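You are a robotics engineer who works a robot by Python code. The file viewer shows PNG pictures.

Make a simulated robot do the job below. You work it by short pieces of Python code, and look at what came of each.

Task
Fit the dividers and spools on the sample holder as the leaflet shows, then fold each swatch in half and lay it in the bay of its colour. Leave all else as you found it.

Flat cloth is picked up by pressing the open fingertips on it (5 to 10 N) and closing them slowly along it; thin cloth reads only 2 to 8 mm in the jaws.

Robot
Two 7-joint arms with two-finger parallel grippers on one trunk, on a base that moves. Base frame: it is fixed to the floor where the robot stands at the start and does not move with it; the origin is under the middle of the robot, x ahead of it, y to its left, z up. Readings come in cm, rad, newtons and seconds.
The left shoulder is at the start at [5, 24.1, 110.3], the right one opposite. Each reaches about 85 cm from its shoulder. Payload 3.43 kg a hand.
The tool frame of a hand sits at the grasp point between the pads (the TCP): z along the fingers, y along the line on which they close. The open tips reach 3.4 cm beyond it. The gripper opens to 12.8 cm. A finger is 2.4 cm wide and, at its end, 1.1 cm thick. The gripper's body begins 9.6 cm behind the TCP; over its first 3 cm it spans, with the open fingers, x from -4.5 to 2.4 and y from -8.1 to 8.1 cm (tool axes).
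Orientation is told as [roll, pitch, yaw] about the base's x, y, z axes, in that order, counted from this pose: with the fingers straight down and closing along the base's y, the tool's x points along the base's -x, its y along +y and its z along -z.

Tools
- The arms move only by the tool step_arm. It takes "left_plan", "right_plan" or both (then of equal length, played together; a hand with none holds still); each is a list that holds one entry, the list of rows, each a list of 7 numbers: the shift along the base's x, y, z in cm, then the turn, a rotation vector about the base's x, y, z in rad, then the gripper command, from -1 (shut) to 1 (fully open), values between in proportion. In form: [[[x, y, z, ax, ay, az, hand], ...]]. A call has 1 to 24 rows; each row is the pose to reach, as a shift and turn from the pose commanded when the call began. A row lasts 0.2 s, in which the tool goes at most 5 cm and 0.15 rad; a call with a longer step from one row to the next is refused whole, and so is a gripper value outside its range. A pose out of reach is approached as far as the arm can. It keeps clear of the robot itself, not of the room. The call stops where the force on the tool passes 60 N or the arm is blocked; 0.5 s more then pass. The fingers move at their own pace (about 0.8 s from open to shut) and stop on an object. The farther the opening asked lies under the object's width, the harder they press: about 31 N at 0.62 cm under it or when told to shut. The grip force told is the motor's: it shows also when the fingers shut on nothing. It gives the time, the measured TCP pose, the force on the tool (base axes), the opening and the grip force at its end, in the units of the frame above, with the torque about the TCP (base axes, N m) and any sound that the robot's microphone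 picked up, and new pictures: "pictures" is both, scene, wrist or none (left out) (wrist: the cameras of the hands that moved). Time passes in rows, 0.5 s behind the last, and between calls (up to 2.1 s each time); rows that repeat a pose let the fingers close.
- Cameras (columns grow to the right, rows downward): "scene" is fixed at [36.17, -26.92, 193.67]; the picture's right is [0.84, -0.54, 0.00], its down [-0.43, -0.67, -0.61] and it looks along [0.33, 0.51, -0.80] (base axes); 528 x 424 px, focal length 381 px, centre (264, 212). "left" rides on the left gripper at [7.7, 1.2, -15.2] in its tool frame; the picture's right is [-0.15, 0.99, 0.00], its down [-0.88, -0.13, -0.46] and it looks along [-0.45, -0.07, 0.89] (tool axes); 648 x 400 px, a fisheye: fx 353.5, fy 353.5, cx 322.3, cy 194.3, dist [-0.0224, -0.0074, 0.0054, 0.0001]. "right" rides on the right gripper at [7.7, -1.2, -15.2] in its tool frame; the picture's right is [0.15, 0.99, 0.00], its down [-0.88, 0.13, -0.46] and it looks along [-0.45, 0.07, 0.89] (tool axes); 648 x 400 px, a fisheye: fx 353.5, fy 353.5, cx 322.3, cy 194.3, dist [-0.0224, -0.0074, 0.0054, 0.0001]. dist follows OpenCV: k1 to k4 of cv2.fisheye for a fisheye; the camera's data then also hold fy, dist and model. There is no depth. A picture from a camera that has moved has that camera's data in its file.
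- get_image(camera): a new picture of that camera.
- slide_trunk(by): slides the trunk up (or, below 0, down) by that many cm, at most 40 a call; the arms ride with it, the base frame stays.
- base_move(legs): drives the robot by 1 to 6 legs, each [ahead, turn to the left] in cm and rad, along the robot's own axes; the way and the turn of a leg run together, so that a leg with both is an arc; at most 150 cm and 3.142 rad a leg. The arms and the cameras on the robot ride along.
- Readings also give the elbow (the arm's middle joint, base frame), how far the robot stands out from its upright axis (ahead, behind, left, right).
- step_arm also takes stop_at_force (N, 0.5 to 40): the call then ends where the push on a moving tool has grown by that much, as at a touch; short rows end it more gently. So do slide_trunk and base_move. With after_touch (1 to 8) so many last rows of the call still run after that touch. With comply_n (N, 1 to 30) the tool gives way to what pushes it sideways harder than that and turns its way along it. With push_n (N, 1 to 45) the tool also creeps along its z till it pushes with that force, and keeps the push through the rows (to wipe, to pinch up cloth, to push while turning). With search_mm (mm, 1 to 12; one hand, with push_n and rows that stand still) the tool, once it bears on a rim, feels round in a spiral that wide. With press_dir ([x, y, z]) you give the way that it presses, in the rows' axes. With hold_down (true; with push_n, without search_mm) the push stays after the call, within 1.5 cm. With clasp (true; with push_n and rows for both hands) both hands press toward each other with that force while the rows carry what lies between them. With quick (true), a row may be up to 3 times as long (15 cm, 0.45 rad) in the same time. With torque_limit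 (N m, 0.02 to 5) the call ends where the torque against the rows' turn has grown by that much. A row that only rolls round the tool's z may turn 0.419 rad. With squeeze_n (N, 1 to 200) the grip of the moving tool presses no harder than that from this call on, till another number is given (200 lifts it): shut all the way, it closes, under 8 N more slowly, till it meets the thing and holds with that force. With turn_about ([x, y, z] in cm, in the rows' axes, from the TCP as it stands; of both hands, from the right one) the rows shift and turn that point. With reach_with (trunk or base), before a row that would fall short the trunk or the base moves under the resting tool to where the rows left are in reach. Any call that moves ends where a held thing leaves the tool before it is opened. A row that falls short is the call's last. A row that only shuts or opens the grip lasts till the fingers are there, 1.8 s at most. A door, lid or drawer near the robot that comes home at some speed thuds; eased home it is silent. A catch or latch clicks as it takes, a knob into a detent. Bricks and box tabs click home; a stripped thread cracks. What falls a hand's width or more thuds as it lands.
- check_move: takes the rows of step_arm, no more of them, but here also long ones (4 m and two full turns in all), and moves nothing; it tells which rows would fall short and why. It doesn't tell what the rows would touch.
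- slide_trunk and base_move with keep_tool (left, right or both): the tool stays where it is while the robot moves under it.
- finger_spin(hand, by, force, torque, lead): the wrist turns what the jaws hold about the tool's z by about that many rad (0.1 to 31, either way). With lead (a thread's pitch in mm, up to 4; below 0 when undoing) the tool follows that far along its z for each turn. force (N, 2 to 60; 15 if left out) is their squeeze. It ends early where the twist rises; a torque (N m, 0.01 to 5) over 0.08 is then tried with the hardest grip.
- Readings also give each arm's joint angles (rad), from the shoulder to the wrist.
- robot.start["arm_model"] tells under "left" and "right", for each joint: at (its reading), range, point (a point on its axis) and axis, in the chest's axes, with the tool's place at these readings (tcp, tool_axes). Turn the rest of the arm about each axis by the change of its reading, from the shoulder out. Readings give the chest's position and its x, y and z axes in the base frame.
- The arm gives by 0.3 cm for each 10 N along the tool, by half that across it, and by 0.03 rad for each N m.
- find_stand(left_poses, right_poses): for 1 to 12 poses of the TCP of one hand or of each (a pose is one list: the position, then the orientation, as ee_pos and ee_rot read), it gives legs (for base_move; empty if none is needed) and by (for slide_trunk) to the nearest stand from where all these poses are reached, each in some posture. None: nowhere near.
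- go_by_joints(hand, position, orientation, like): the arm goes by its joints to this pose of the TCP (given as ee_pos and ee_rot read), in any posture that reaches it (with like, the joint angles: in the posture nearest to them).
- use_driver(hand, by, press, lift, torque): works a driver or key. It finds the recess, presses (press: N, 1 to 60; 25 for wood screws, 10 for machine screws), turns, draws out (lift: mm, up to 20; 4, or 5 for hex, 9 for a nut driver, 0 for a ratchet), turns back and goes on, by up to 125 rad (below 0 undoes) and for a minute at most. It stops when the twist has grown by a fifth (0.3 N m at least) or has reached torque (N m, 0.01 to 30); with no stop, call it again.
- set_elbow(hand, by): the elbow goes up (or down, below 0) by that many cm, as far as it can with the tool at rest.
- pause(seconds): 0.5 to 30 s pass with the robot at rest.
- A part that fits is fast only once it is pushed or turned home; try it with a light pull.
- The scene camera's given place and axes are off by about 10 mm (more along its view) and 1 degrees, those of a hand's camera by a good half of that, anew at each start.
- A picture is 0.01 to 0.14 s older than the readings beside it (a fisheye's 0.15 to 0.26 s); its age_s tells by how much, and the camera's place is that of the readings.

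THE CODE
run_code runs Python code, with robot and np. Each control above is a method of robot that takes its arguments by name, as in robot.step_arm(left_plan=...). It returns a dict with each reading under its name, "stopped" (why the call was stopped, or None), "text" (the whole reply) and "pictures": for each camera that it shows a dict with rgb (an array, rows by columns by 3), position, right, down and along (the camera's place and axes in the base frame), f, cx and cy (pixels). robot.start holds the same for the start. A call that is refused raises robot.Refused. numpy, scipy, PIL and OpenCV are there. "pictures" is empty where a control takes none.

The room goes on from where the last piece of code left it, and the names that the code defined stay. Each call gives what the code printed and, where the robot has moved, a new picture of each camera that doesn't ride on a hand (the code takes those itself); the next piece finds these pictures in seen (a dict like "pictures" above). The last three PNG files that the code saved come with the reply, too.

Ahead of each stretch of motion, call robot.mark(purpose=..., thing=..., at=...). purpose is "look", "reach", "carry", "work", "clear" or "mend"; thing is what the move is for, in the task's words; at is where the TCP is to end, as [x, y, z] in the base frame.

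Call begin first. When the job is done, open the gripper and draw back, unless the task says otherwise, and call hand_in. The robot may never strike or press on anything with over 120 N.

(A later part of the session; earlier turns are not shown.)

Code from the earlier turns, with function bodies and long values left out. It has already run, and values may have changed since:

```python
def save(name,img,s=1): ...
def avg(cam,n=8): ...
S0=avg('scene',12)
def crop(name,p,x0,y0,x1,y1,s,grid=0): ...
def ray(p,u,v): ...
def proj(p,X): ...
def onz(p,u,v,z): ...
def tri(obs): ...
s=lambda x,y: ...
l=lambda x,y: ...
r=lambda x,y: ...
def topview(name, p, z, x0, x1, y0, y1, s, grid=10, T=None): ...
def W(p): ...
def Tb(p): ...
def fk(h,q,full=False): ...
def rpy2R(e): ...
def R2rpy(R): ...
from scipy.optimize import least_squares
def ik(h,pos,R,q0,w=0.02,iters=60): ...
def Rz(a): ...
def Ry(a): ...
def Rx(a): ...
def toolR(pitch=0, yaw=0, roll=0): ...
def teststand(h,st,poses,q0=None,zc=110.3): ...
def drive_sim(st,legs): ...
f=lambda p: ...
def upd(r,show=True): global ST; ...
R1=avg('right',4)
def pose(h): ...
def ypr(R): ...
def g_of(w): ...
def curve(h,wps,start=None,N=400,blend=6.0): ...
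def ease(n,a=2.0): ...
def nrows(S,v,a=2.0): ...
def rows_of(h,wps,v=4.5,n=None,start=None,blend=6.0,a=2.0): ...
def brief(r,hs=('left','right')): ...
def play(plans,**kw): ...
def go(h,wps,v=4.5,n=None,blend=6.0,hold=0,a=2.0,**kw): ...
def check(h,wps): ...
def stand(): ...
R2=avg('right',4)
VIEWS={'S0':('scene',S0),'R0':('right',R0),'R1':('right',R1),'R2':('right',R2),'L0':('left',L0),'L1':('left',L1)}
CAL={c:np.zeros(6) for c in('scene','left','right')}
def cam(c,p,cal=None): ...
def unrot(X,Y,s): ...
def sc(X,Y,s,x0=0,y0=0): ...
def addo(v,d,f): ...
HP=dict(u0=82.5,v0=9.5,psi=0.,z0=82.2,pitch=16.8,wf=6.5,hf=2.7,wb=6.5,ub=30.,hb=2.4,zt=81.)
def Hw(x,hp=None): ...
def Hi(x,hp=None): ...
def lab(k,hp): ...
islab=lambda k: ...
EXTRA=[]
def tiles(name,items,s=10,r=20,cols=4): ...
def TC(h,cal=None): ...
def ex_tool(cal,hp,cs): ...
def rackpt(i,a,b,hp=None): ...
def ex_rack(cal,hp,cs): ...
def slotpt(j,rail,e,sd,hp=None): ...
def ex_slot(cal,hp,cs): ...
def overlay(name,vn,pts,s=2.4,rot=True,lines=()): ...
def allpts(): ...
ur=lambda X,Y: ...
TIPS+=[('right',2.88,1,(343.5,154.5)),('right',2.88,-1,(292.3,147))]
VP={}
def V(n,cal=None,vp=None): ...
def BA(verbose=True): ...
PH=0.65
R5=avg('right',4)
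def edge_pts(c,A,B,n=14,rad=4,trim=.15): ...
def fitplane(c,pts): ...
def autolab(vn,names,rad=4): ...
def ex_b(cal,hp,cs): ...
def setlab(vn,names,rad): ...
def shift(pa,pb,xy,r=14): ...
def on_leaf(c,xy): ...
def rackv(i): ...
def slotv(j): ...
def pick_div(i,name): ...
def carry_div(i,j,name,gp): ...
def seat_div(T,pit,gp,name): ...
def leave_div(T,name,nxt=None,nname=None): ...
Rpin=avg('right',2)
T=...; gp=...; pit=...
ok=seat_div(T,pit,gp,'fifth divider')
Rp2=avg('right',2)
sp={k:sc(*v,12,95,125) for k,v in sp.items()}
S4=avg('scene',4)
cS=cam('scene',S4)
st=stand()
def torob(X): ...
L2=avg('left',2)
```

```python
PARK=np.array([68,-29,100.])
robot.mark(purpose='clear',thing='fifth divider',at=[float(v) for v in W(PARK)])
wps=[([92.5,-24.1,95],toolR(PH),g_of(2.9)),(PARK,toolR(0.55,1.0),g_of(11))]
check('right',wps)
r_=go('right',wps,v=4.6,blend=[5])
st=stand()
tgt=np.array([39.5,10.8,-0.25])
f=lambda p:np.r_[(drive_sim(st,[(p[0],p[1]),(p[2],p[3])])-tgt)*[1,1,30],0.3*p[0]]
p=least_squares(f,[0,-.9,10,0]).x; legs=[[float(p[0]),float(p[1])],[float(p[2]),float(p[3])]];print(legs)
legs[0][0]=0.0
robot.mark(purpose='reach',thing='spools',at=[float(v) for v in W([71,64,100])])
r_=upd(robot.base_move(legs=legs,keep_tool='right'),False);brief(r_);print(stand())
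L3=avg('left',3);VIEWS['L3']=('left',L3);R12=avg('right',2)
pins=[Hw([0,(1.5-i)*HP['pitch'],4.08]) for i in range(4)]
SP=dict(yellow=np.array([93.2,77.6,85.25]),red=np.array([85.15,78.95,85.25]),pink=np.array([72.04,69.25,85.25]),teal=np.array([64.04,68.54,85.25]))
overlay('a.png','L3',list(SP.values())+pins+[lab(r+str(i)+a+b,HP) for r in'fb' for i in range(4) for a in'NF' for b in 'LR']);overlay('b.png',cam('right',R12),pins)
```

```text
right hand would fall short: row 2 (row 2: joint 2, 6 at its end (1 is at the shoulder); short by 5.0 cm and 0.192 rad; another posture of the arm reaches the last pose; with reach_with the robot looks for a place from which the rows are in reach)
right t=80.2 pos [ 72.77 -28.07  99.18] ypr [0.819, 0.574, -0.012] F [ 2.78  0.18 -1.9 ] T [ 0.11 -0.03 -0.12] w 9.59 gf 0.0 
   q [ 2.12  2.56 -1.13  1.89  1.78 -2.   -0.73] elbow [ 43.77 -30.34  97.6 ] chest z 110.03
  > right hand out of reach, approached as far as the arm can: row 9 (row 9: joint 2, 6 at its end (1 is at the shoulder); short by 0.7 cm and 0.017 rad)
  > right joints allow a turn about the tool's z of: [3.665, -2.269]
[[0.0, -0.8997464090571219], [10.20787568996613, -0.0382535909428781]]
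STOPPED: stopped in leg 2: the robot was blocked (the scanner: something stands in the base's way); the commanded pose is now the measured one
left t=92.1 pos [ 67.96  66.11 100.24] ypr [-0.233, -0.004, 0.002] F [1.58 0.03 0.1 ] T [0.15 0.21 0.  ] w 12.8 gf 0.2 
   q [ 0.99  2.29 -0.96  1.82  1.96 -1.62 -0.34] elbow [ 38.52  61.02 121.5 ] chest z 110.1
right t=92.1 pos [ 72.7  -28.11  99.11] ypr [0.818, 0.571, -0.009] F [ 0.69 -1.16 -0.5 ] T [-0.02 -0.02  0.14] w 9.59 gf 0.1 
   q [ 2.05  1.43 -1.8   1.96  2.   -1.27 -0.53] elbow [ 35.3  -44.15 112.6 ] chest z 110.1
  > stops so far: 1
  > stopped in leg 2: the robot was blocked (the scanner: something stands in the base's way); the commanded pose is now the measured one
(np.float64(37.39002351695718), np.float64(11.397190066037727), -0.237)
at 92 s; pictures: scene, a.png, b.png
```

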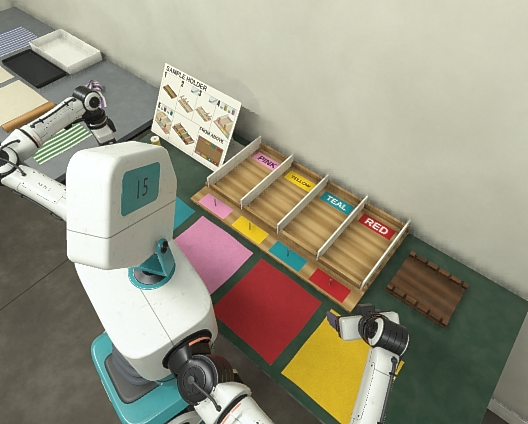

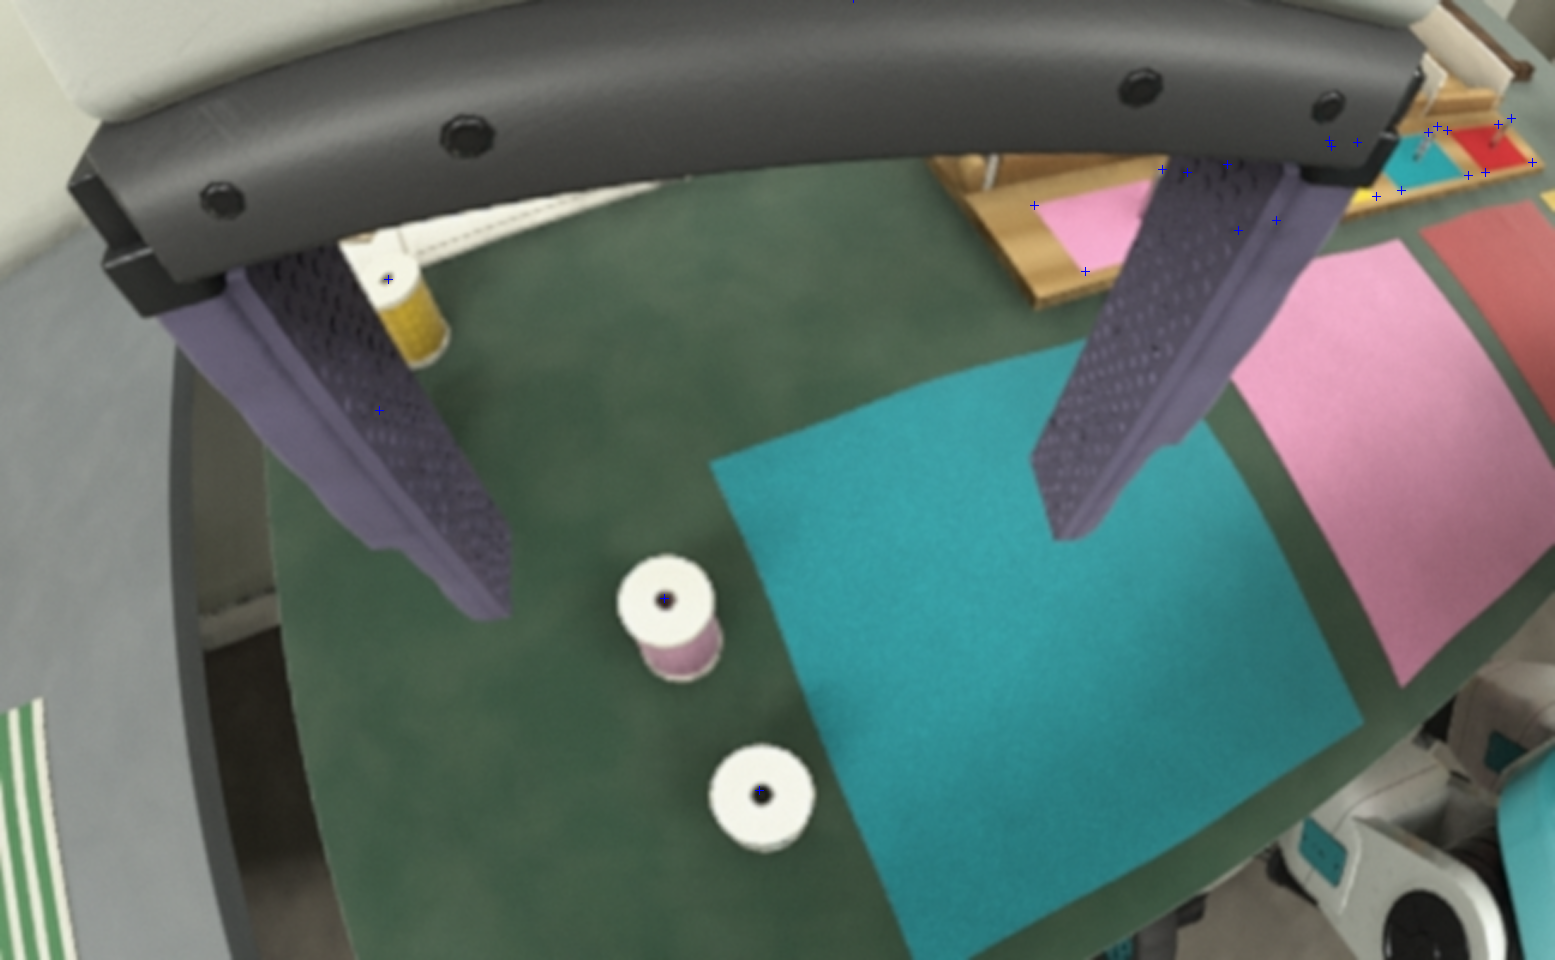

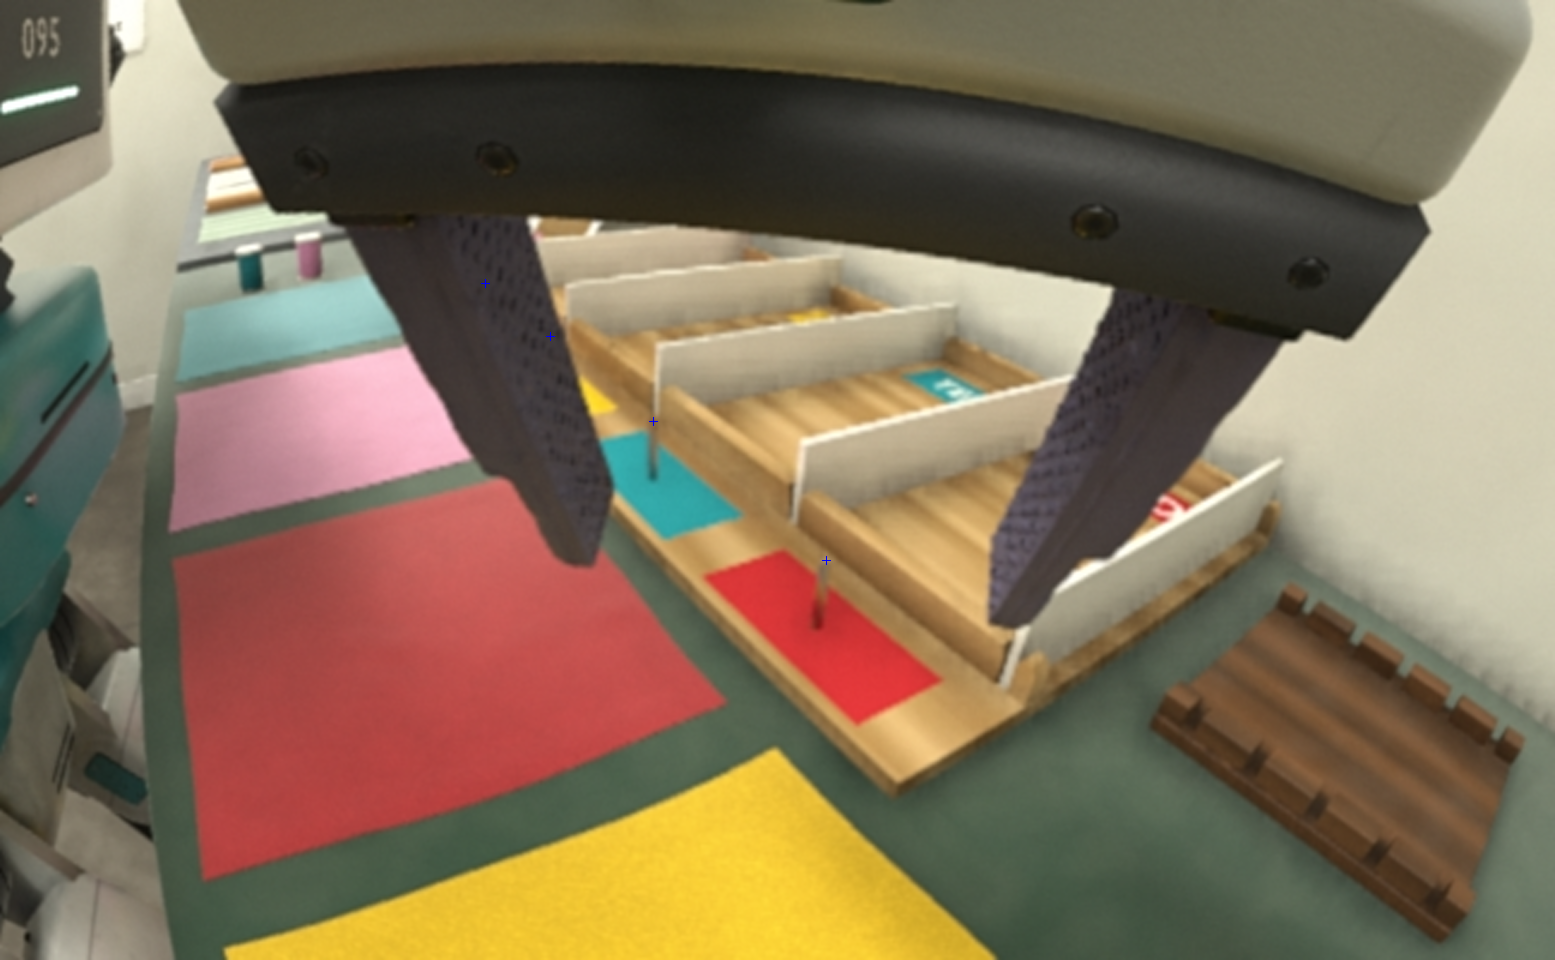

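```python
S5=avg('scene',3)
for nm,xy in [('redf',(329,284)),('RED',(377,226)),('leaf',(210,148)),('rack',(430,290))]: print(nm,shift(S4,S5,xy,8))
tiles('a.png',[(L3,ur(500,600)),(L3,ur(1060,520)),(L3,ur(665,600)),(L3,ur(762,794)),(L3,ur(387,280)),(L3,ur(1035,205)),(L3,ur(1087,271)),(L3,ur(710,463)),(L3,ur(1363,722)),(L3,ur(1402,688)),(L3,ur(1400,240)),(L3,ur(1490,150))],s=8,r=24)
```

```text
redf [0.04 0.09]
RED [-0. -0.]
leaf [-0.02 -0.01]
rack [-0.52 -0.33]
at 92 s; pictures: a.png
```

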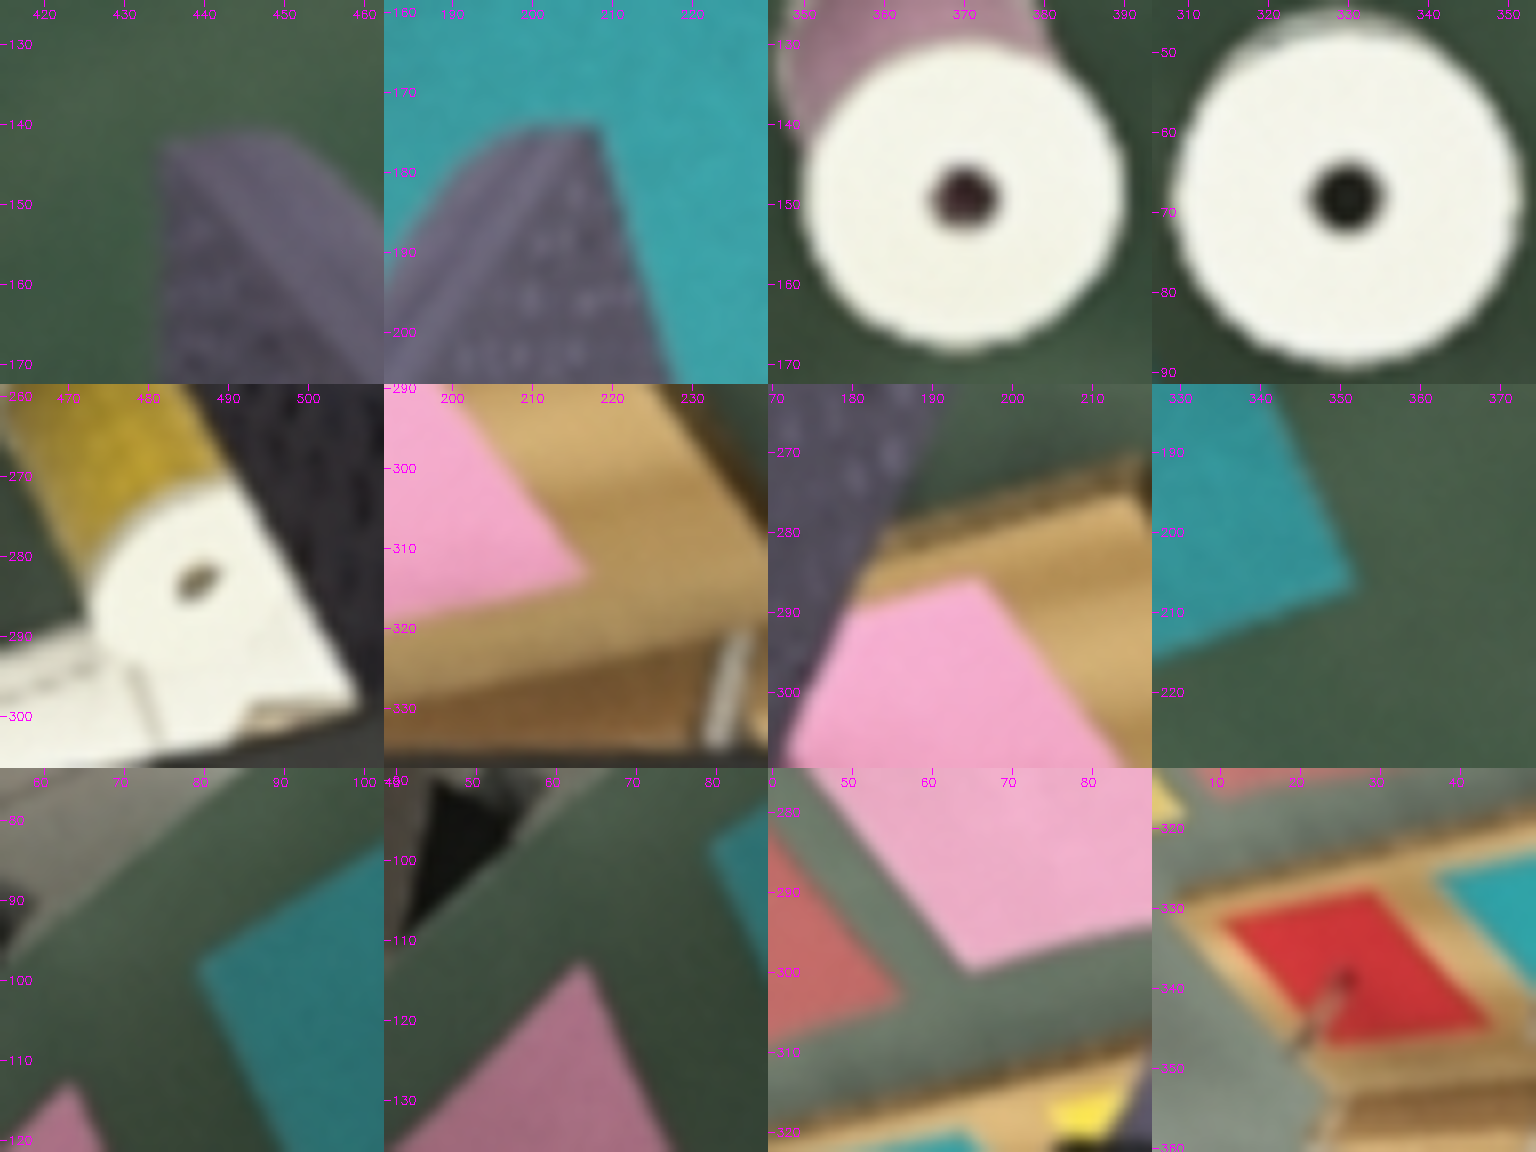

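```python
TIPS+=[('left',12.8,1,(434.2,142)),('left',12.8,-1,(208.5,173.8))]
addo('L3',{'f0FL':(217.5,313.5),'f0NL':(196,285),'tealNR':(79.2,98.2),'pinkNL':(63.5,112.3),'pinkFR':(64.7,300.5),'redFL':(56.8,303),'f3NR':(9.5,331.6),'f3NL':(29.5,327.6),'f3FL':(45,345),'f2NR':(36,326)},lambda x,y:(x,y))
SPO=[('S0',k,sp[k]) for k in sp]+[('R1','teal',(602.6,284)),('R1','pink',(570.2,311.9)),('L3','pink',(370.1,149.2)),('L3','teal',(329.8,68.4)),('L3','yellow',(486.2,283.4))]
for k in SP: HP[k+'u'],HP[k+'v']=SP[k][:2]
HP['sz']=85.25
def ex_sp(cal,hp,cs): return np.concatenate([(proj(cs[v],[hp[k+'u'],hp[k+'v'],hp['sz']])-xy)/.4 for v,k,xy in SPO])
LS=[ur(1328,106),ur(1140,87),ur(467,136),ur(222,200)]
def ex_ls(cal,hp,cs):
    c=TC('left',cal); return np.concatenate([(proj(c,[hp['s1x'],y,hp['s1z']])-xy)/1.5 for y,xy in zip((-hp['s2y'],-hp['s1y'],hp['s1y'],hp['s2y']),LS)])
EXTRA+= [ex_sp,ex_ls]
sol=BA()
cs={n:V(n) for n in VIEWS}
for fn in (ex_tool,ex_sp,ex_ls): print(fn(CAL,HP,cs))
for k in SP: SP[k]=np.array([HP[k+'u'],HP[k+'v'],HP['sz']])
print(SP)
```

```text
scene [-0.39 -0.2   2.17] [0.0139, 0.0113, -0.0008] sd [0.37 0.4  0.19] [0.0029, 0.0027, 0.0015]
left [ 0.03 -0.41  0.36] [0.0017, 0.0004, 0.0018] sd [0.05 0.11 0.12] [0.0023, 0.0021, 0.0017]
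right [ 0.47 -0.21 -0.75] [-0.0105, -0.0012, -0.0062] sd [0.03 0.11 0.12] [0.0015, 0.0013, 0.0012]
u0=85.681(0.110) v0=9.916(0.051) psi=0.001(0.001) z0=81.152(0.127) pitch=17.018(0.021) wf=6.484(0.017) hf=2.787(0.015) wb=6.479(0.025) ub=30.520(0.065) hb=2.413(0.028) zt=79.920(0.144) ta=1.098(0.107) tz=3.389(0.068) tg=0.062(0.039) s1x=2.342(0.168) s1y=2.877(0.073) s1z=-10.591(0.154) s2y=5.244(0.131) ru=89.484(0.127) rv=-32.100(0.071) rpsi=0.002(0.002) rs=3.989(0.015) rzb=80.941(0.134) rH=5.448(0.036) rL=31.396(0.138) su=4.812(0.035) sd=1.211(0.039) sh=2.318(0.046) sm=0.659(0.018) sb=35.040(0.134) yellowu=93.190(0.205) yellowv=77.477(0.115) redu=85.042(0.242) redv=78.860(0.275) pinku=71.916(0.127) pinkv=69.119(0.085) tealu=63.921(0.123) tealv=68.405(0.083) sz=85.373(0.158)
S0 rms 0.26  
R0 rms 0.19 [ 0.01 -0.01 -0.  ] [-0.0006, -0.0, -0.0006]
R1 rms 0.63 [-0.02 -0.    0.06] [-0.0015, -0.0006, -0.001]
R2 rms 0.67 [-0.02  0.05 -0.01] [0.0034, 0.0004, 0.0012]
L0 rms 0.07 [-0.01  0.01 -0.01] [0.0004, 0.0005, 0.0001]
R3 rms 0.31 [ 0.03 -0.   -0.01] [0.0007, 0.0002, 0.0001]
R5 rms 0.51 [-0.02 -0.    0.04] [-0.0021, -0.0009, 0.0]
L3 rms 0.21 [ 0.03 -0.02  0.01] [-0.0012, -0.0004, -0.0003]
[ 0.12 -0.16  0.05 -0.35 -0.88  0.87 -0.96  0.58  1.68 -0.42  1.39 -0.19
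  0.23  0.07  0.28 -0.18 -0.25  0.05 -0.14 -0.03 -0.26 -0.28 -0.29  0.23
 -0.01 -0.15  0.62 -0.19]
[ 0.44 -0.24  0.    0.    0.    0.1   0.01  0.39  0.27  0.13  0.2  -0.18
  0.08  0.13  0.04  0.09 -0.02 -0.19]
[-0.11  0.25 -0.31  0.2  -0.19 -0.09 -0.13 -0.29]
{'yellow': array([93.19, 77.48, 85.37]), 'red': array([85.04, 78.86, 85.37]), 'pink': array([71.92, 69.12, 85.37]), 'teal': array([63.92, 68.4 , 85.37])}
at 92 s; pictures: none, as the robot has not moved
```

```python
PS=0.4
pins=[Hw([0,(1.5-i)*HP['pitch'],4.08]) for i in range(4)]
PIN=dict(pink=pins[0],yellow=pins[1],teal=pins[2],red=pins[3])
YP=dict(yellow=0.6,pink=0.5,red=0.6,teal=0.5); YQ=dict(yellow=-0.25,pink=0.0,red=-0.6,teal=-0.5)
def sp_grasp(k,S=None):
    Rr=toolR(PS,YP[k]); S=SP[k] if S is None else S
    return S+[0,0,-.15]-0.6*Rr[:,2],Rr
def sp_place(k,dz=0):
    Rr=toolR(PS,YQ[k]); return np.r_[PIN[k][:2],SP[k][2]+1.2-.15+dz]-0.6*Rr[:,2],Rr
for ks in (('yellow','pink'),('red','teal')):
    seq=[]
    for k in ks:
        g,Rr=sp_grasp(k);q_,Rq=sp_place(k)
        seq+=[(g+[0,0,7],Rr),(g,Rr),(g+[0,0,8],Rr),(q_+[0,0,7],Rq),(q_,Rq),(q_+[0,0,7],Rq)]
    check('left',seq)
g,Rr=sp_grasp('yellow')
robot.mark(purpose='reach',thing='yellow spool',at=[float(v) for v in W(g)])
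r_=go('left',[(g-6.5*Rr[:,2],Rr,g_of(5.4))],v=4.3,hold=1)
L4=avg('left',2);overlay('a.png',cam('left',L4),list(SP.values()))
```

```text
every row is in reach
left hand would fall short: row 7, 8, 9, 10 (row 7: joint 4 at its end (1 is at the shoulder); short by 48.2 cm and 0.611 rad; another posture of the arm reaches the last pose; with reach_with the robot looks for a place from which the rows are in reach)
left t=94.3 pos [90.9  75.9  91.69] ypr [0.603, 0.398, -0.005] F [ 1.18 -0.26 -2.5 ] T [ 0.28 -0.04  0.25] w 5.41 gf 0.0 
   q [ 0.79  1.71 -0.81  1.27  1.5  -1.22  0.47] elbow [ 53.99  63.97 113.1 ] chest z 110.1
  > left joints allow a turn about the tool's z of: [3.491, -2.443]
  > stops so far: 1
at 94 s; pictures: scene, a.png
```

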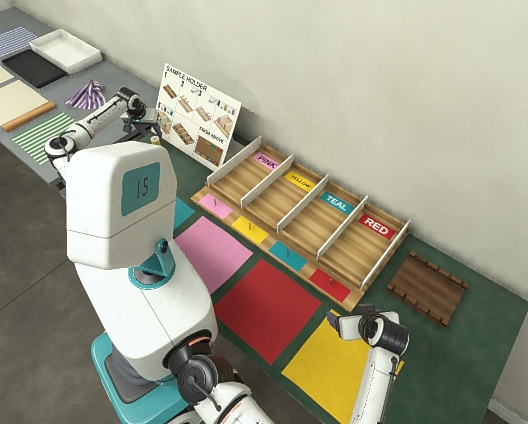

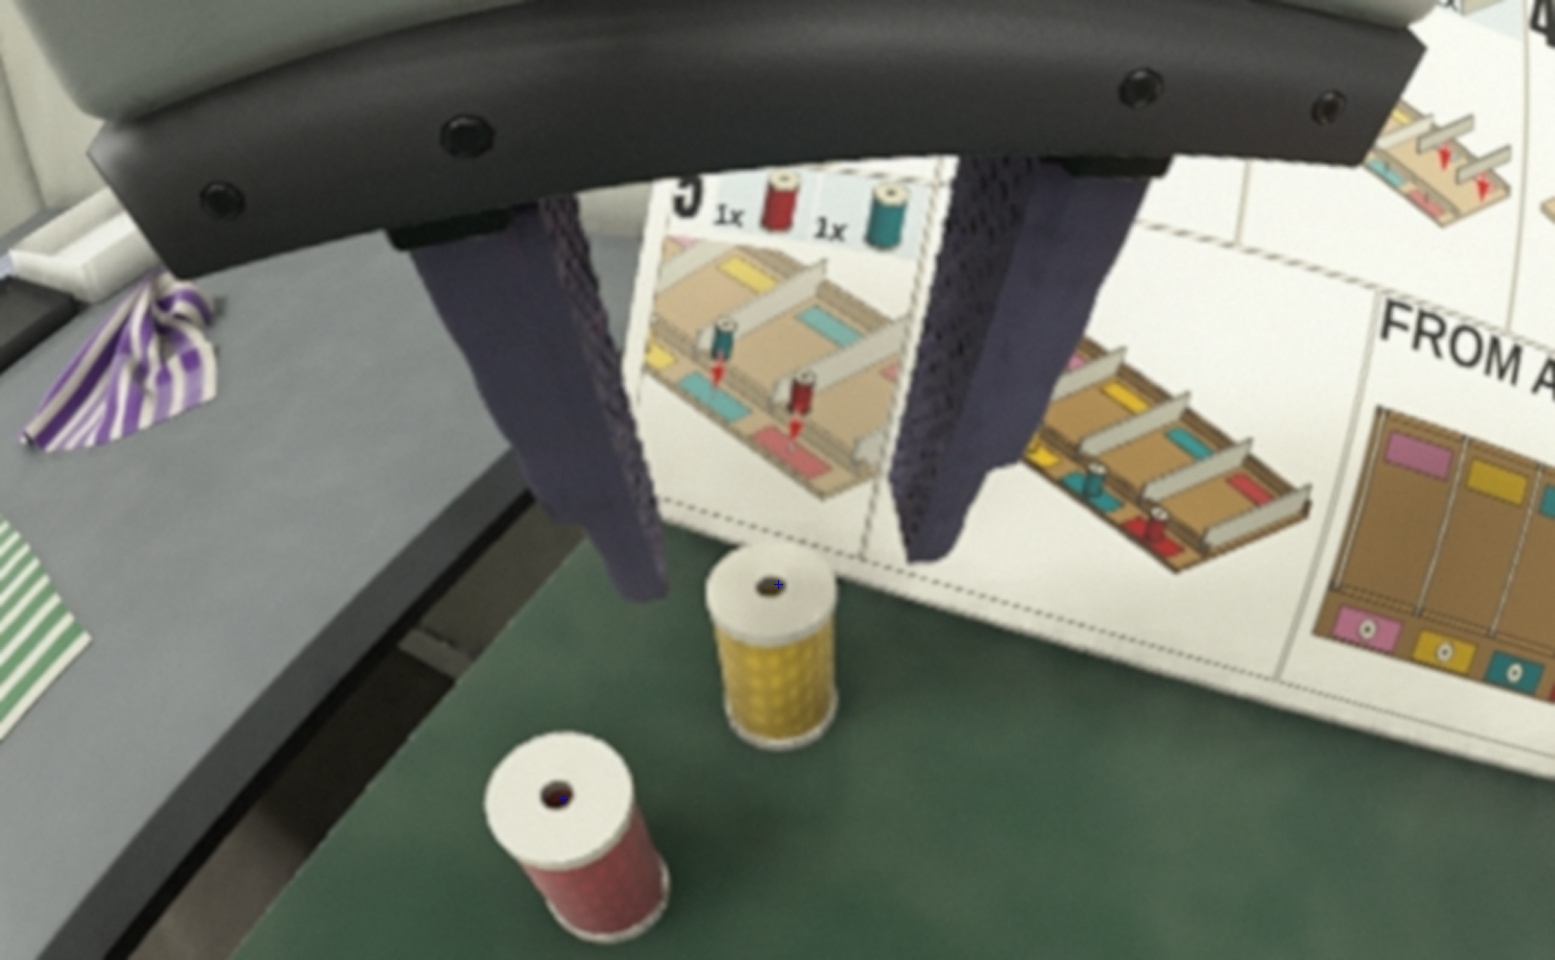

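```python
def hole(p,xy,r=9):
    g=p['rgb'].astype(float).mean(2); x,y=int(round(xy[0])),int(round(xy[1])); t=g[y-r:y+r+1,x-r:x+r+1]
    hi=np.percentile(t,80); lo=t.min(); w=np.clip((hi-t)/(hi-lo)*3-0.5,0,1)
    yy,xx=np.mgrid[-r:r+1,-r:r+1]; w*= (np.hypot(xx,yy)<=r)
    return np.array([x+(w*xx).sum()/w.sum(),y+(w*yy).sum()/w.sum()])
VIEWS['L4']=('left',L4)
hy=hole(L4,ur(770,587));hr=hole(L4,ur(557,795),10);print(hy,hr,onz(V('L4'),*hy,HP['sz']),onz(V('L4'),*hr,HP['sz']))
SPO+=[('L4','yellow',hy),('L4','red',hr)]
sol=BA(False)
for k in SP: SP[k]=np.array([HP[k+'u'],HP[k+'v'],HP['sz']])
print(SP,CAL['left'],VP['L4'])
def grab_spool(k,S=None):
    g,Rr=sp_grasp(k,S)
    rw=rows_of('left',[(g,Rr,None)],v=2.6); rw+=[rw[-1][:6]+[-1.0]]
    r=play({'left':rw},squeeze_n=20)
    p=avg('left',2); overlay('a.png',cam('left',p),[SP[k],SP[k]-[0,0,5.35]]); return p
L5=grab_spool('yellow'); GS=pose('left')
```

```text
[326.19 154.75] [415.34  68.03] [93.03 77.61 85.37] [85.06 79.08 85.37]
{'yellow': array([93.04, 77.52, 85.37]), 'red': array([85.06, 78.99, 85.37]), 'pink': array([71.83, 69.15, 85.37]), 'teal': array([63.84, 68.43, 85.37])} [ 0.03 -0.44  0.34  0.   -0.    0.  ] [ 0.03 -0.04  0.01 -0.   -0.   -0.  ]
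left t=96.9 pos [92.83 77.34 85.83] ypr [0.598, 0.403, 0.005] F [ 1.18 -0.26  0.4 ] T [0.19 0.27 0.19] w 3.28 gf 18.1 
   q [ 0.74  1.59 -0.86  1.13  1.47 -1.1   0.42] elbow [ 56.56  63.48 110.4 ] chest z 110.1
  > left joints allow a turn about the tool's z of: [3.316, -2.443]
  > stops so far: 1
at 97 s; pictures: scene, a.png
```

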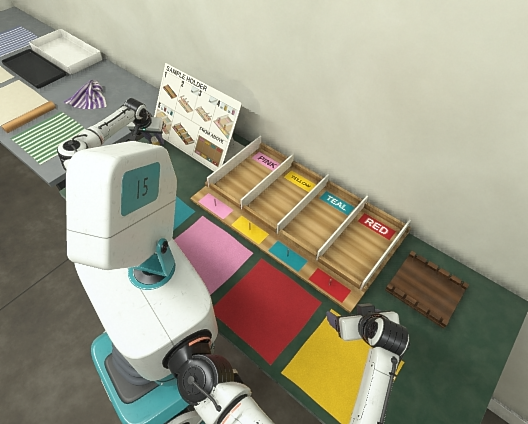

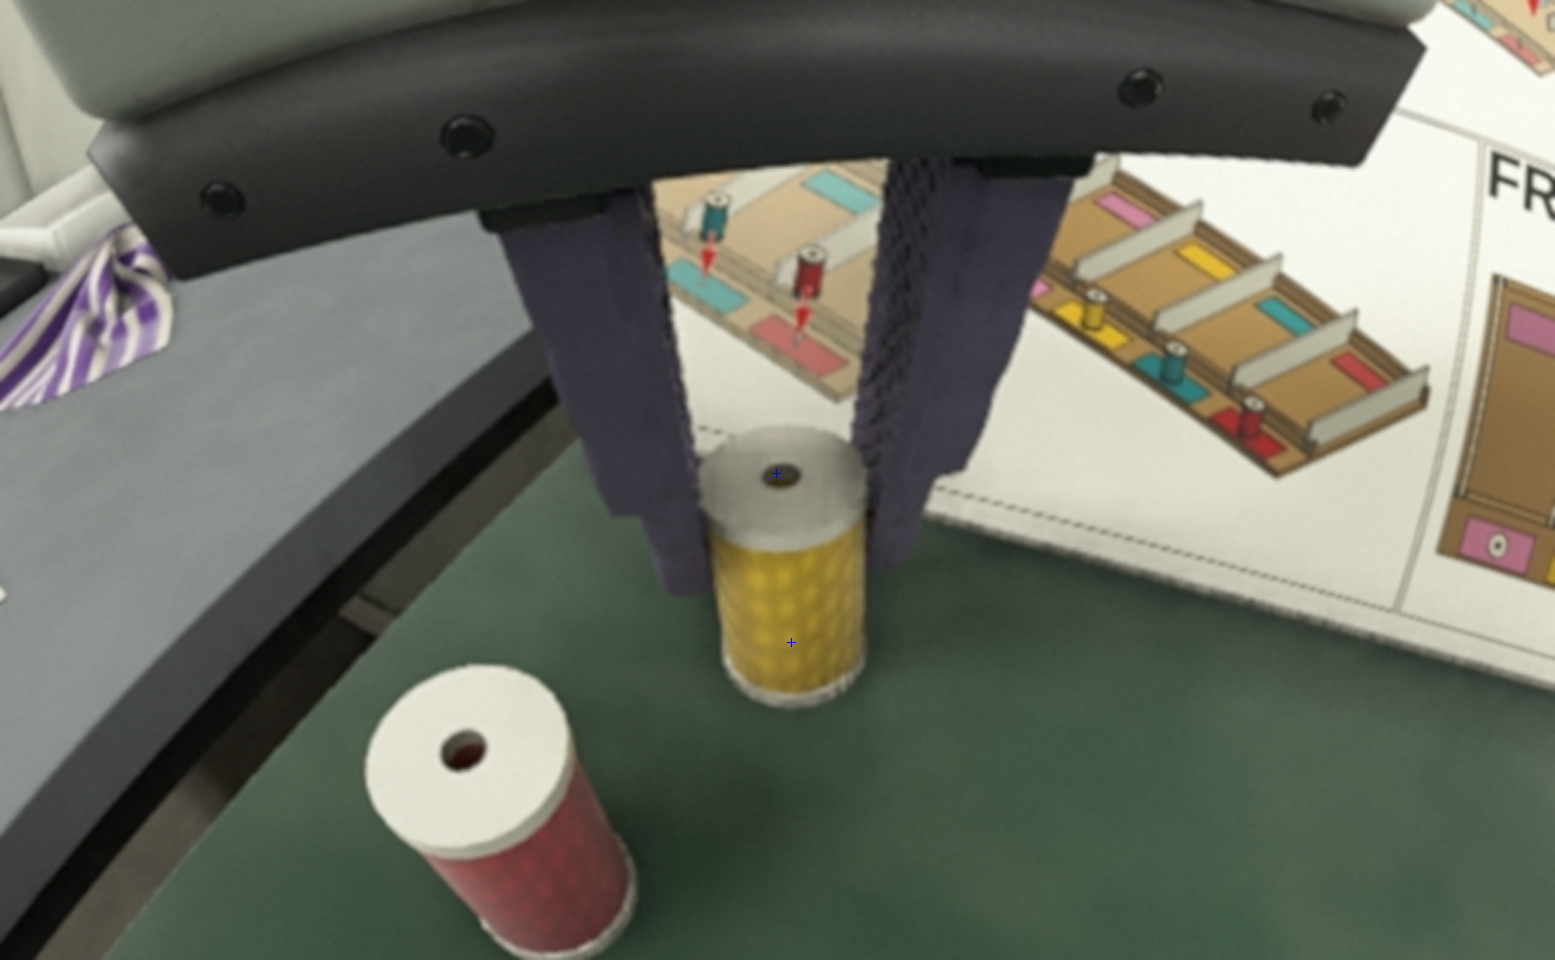

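```python
def inhand(p,gs,guess):
    c=cam('left',p); xy=hole(p,guess,11); X=onz(c,*xy,HP['sz']); t=gs[1].T@(X-gs[0])
    print('hole px',xy,'top in tool',t,'axis in tool',gs[1].T@[0,0,1]); return xy,t
hxy,tS=inhand(L5,GS,ur(781,475))
def carry_spool(k,gs,tS,via=None):
    pit=ypr(gs[1])[1]; Rq=toolR(pit,YQ[k])
    top=np.r_[PIN[k][:2],HP['sz']+1.2]; seat=top-Rq@(tS*[1,0.5,1]); hov=seat+[0,0,4.9]
    robot.mark(purpose='carry',thing=k+' spool to the '+k+' pin',at=[float(v) for v in W(seat)])
    wps=[(gs[0]+[-1,-.5,9],gs[1],None)]+(via or [])+[(hov+[0,0,3],Rq,None),(hov,Rq,None)]
    rw=rows_of('left',wps,v=4.6,blend=[3]+[15]*len(via or [])+[3]); rw+=[rw[-1]]*(2 if len(rw)<23 else 0)
    r=play({'left':rw}); p=avg('left',2)
    overlay('a.png',cam('left',p),[PIN[k],PIN[k]-[0,0,4.08]]+[lab('f'+str(i)+a+b,HP) for i in range(4) for a in'NF' for b in 'LR'])
    return seat,Rq,p
seat,Rq,L6=carry_spool('yellow',GS,tS)
print(seat,hole(L6,hxy,11))
```

```text
hole px [321.83 200.83] top in tool [ 0.05 -0.05  0.48] axis in tool [-0.39  0.   -0.92]
left t=100.8 pos [85.53 18.47 91.95] ypr [-0.25, 0.405, -0.002] F [ 0.55  1.09 -0.7 ] T [-0.12  0.19  0.06] w 3.28 gf 18.4 
   q [ 1.3   0.82 -1.13  2.19  1.16 -1.74  1.21] elbow [ 74.09  49.46 104.9 ] chest z 110.01
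  > left_mean force: [0.37, 1.55, -0.94]
  > right_mean force: [-0.5, -0.53, -0.33]
  > left joints allow a turn about the tool's z of: [4.189, -1.92]
  > stops so far: 1
[85.54 18.48 87.03] [322.33 202.44]
at 101 s; pictures: scene, a.png
```

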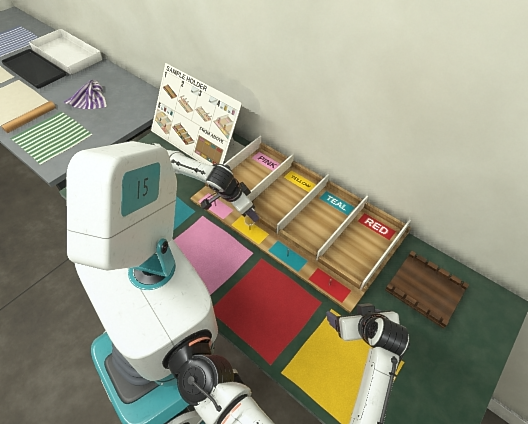

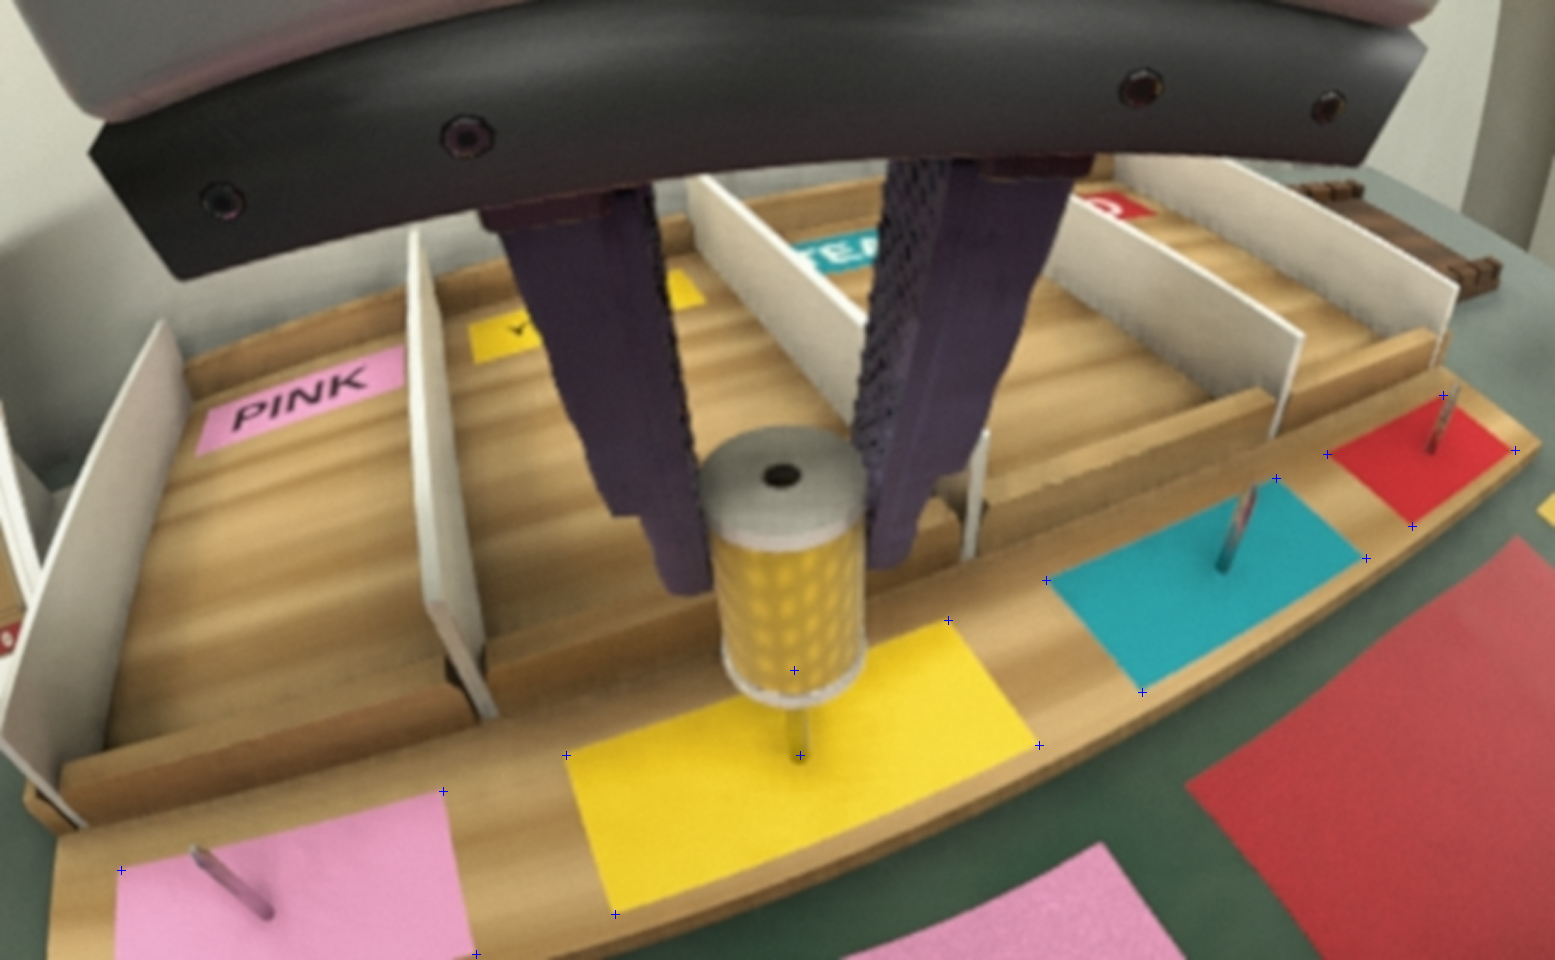

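```python
def foot(p):
    # near rim of the lower flange along the picture column through the spool
    g=p['rgb'].astype(float); x=int(round(ur(793,700)[0])); col=g[90:120,x-3:x+4,2].mean(1); d=np.diff(col); i=d.argmax()
    w=np.clip(d[i-2:i+3],0,None); return 90.5+(np.arange(i-2,i+3)*w).sum()/w.sum()
print(foot(L5),foot(L6))
def seat_spool(k,seat,Rq,dx):
    fw=np.array([np.cos(YQ[k]),np.sin(YQ[k]),0]); s_=seat+fw*dx
    robot.mark(purpose='work',thing='push '+k+' spool on to its pin',at=[float(v) for v in W(s_)])
    wps=[(s_+[0,0,4.3],Rq,None),(s_+[0,0,2.5],Rq,None),(seat+fw*dx*.5+[0,0,-0.9],Rq,None)]
    r=go('left',wps,v=0.5,a=1,blend=0.3,stop_at_force=7)
    z=pose('left')[0][2]; print('seat',z,seat[2]); p=avg('left',2)
    overlay('b.png',cam('left',p),[np.r_[PIN[k][:2],HP['sz']+1.2],PIN[k]-[0,0,4.08]]); return abs(z-seat[2])<0.3
ok=seat_spool('yellow',seat,Rq,0.12)
```

```text
104.6277213352685 104.2572128470332
STOPPED: stopped in row 13 (left hand): the force on the tool changed by as much as was asked; the commanded pose now lies on the row's line, as far along as the tool got
left t=104.0 pos [85.65 18.48 87.01] ypr [-0.25, 0.405, 0.0] F [0.29 1.27 0.9 ] T [-0.2  0.2  0.2] w 3.28 gf 18.2 
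   q [ 1.2   0.84 -1.2   2.19  1.03 -1.66  1.21] elbow [ 73.23  50.04 102.6 ] chest z 110.0
  > left joints allow a turn about the tool's z of: [4.363, -2.094]
  > stops so far: 1
  > stopped in row 13 (left hand): the force on the tool changed by as much as was asked; the commanded pose now lies on the row's line, as far along as the tool got
seat 87.01 87.02978452633587
at 104 s; pictures: scene, b.png
```

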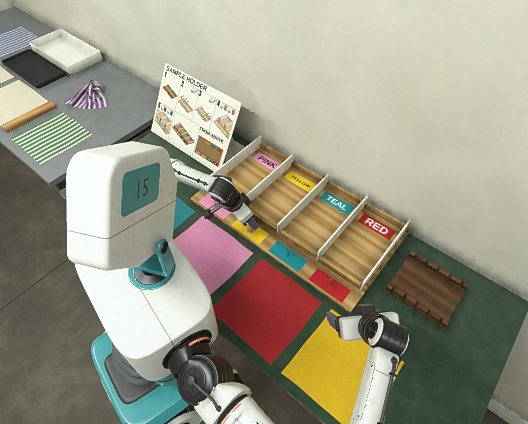

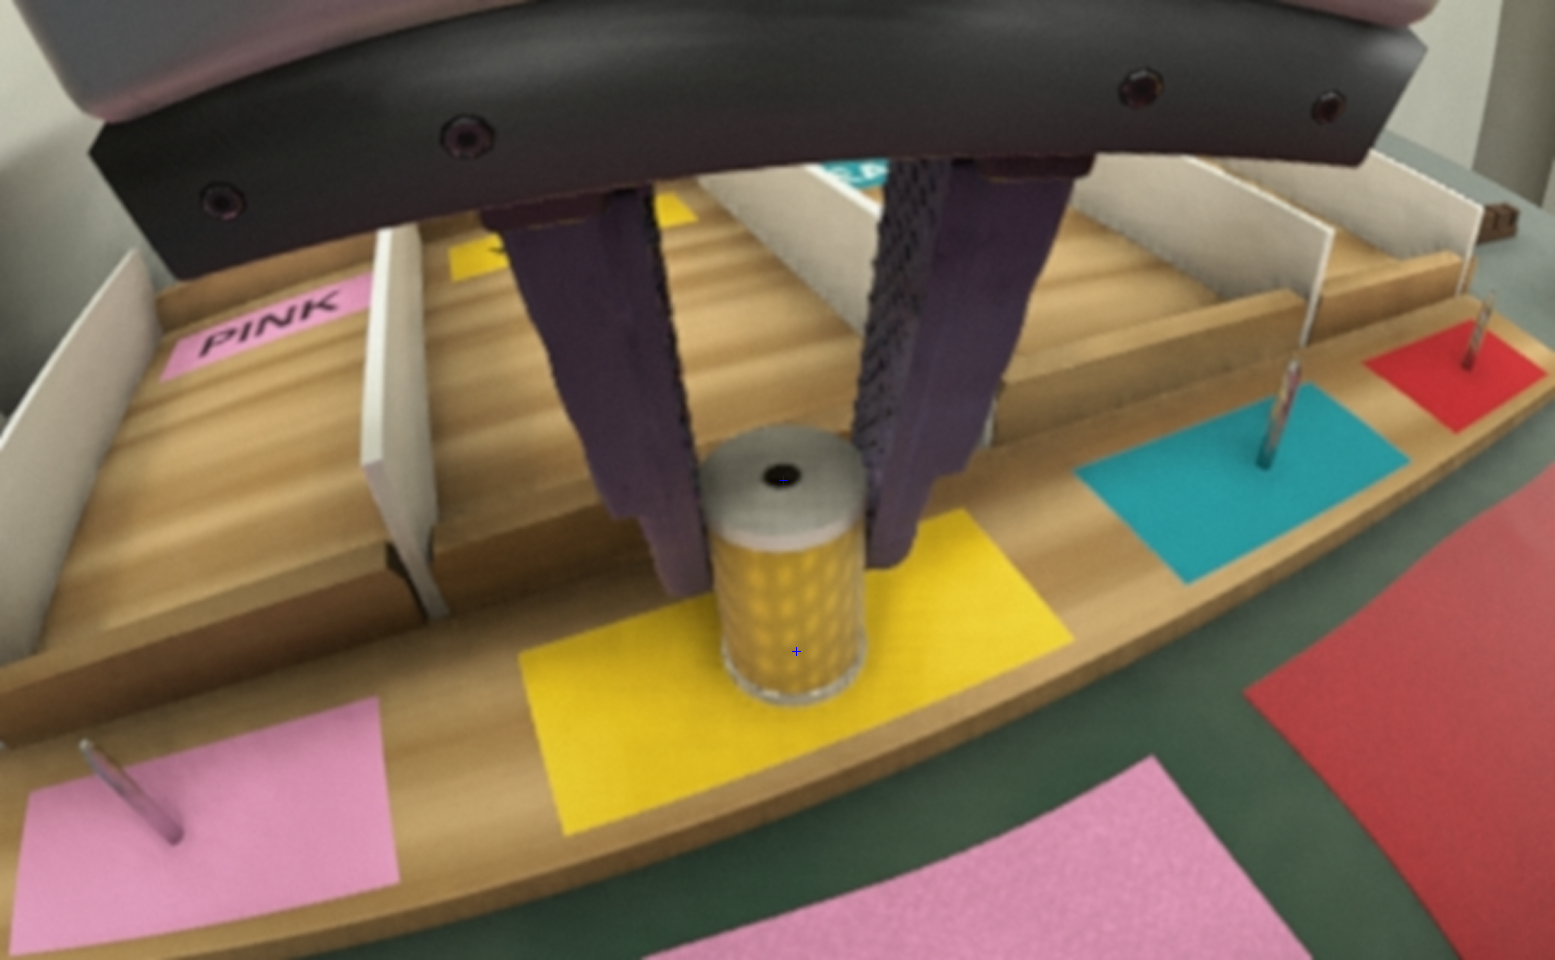

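```python
robot.mark(purpose='work',thing='press yellow spool home and try it',at=[float(v) for v in W(seat)])
r_=play({'left':[[0,0,z,0,0,0,-1] for z in (-0.4,-0.8,-0.8)]})
r_=play({'left':[[0,0,z,0,0,0,-1] for z in (0.6,1.1,1.3,1.3)]})
p=avg('left',2);overlay('a.png',cam('left',p),[np.r_[PIN['yellow'][:2],HP['sz']+1.2]]);print(hole(p,hxy,11))
```

```text
left t=104.8 pos [85.65 18.48 87.  ] ypr [-0.25, 0.41, 0.0] F [-0.22  1.64 15.9 ] T [-0.04  0.24  0.16] w 3.28 gf 18.3 
   q [ 1.19  0.84 -1.2   2.19  1.02 -1.65  1.21] elbow [ 73.23  50.04 102.5 ] chest z 110.02
  > left joints allow a turn about the tool's z of: [4.363, -2.094]
  > stops so far: 1
left t=105.7 pos [85.6  18.56 87.51] ypr [-0.25, 0.405, 0.0] F [ 0.71  0.62 -0.2 ] T [0.01 0.28 0.08] w 3.28 gf 18.3 
   q [ 1.2   0.84 -1.19  2.19  1.04 -1.67  1.21] elbow [ 73.23  50.04 102.7 ] chest z 110.0
  > left joints allow a turn about the tool's z of: [4.363, -2.094]
  > stops so far: 1
[322.04 201.98]
at 106 s; pictures: scene, a.png
```

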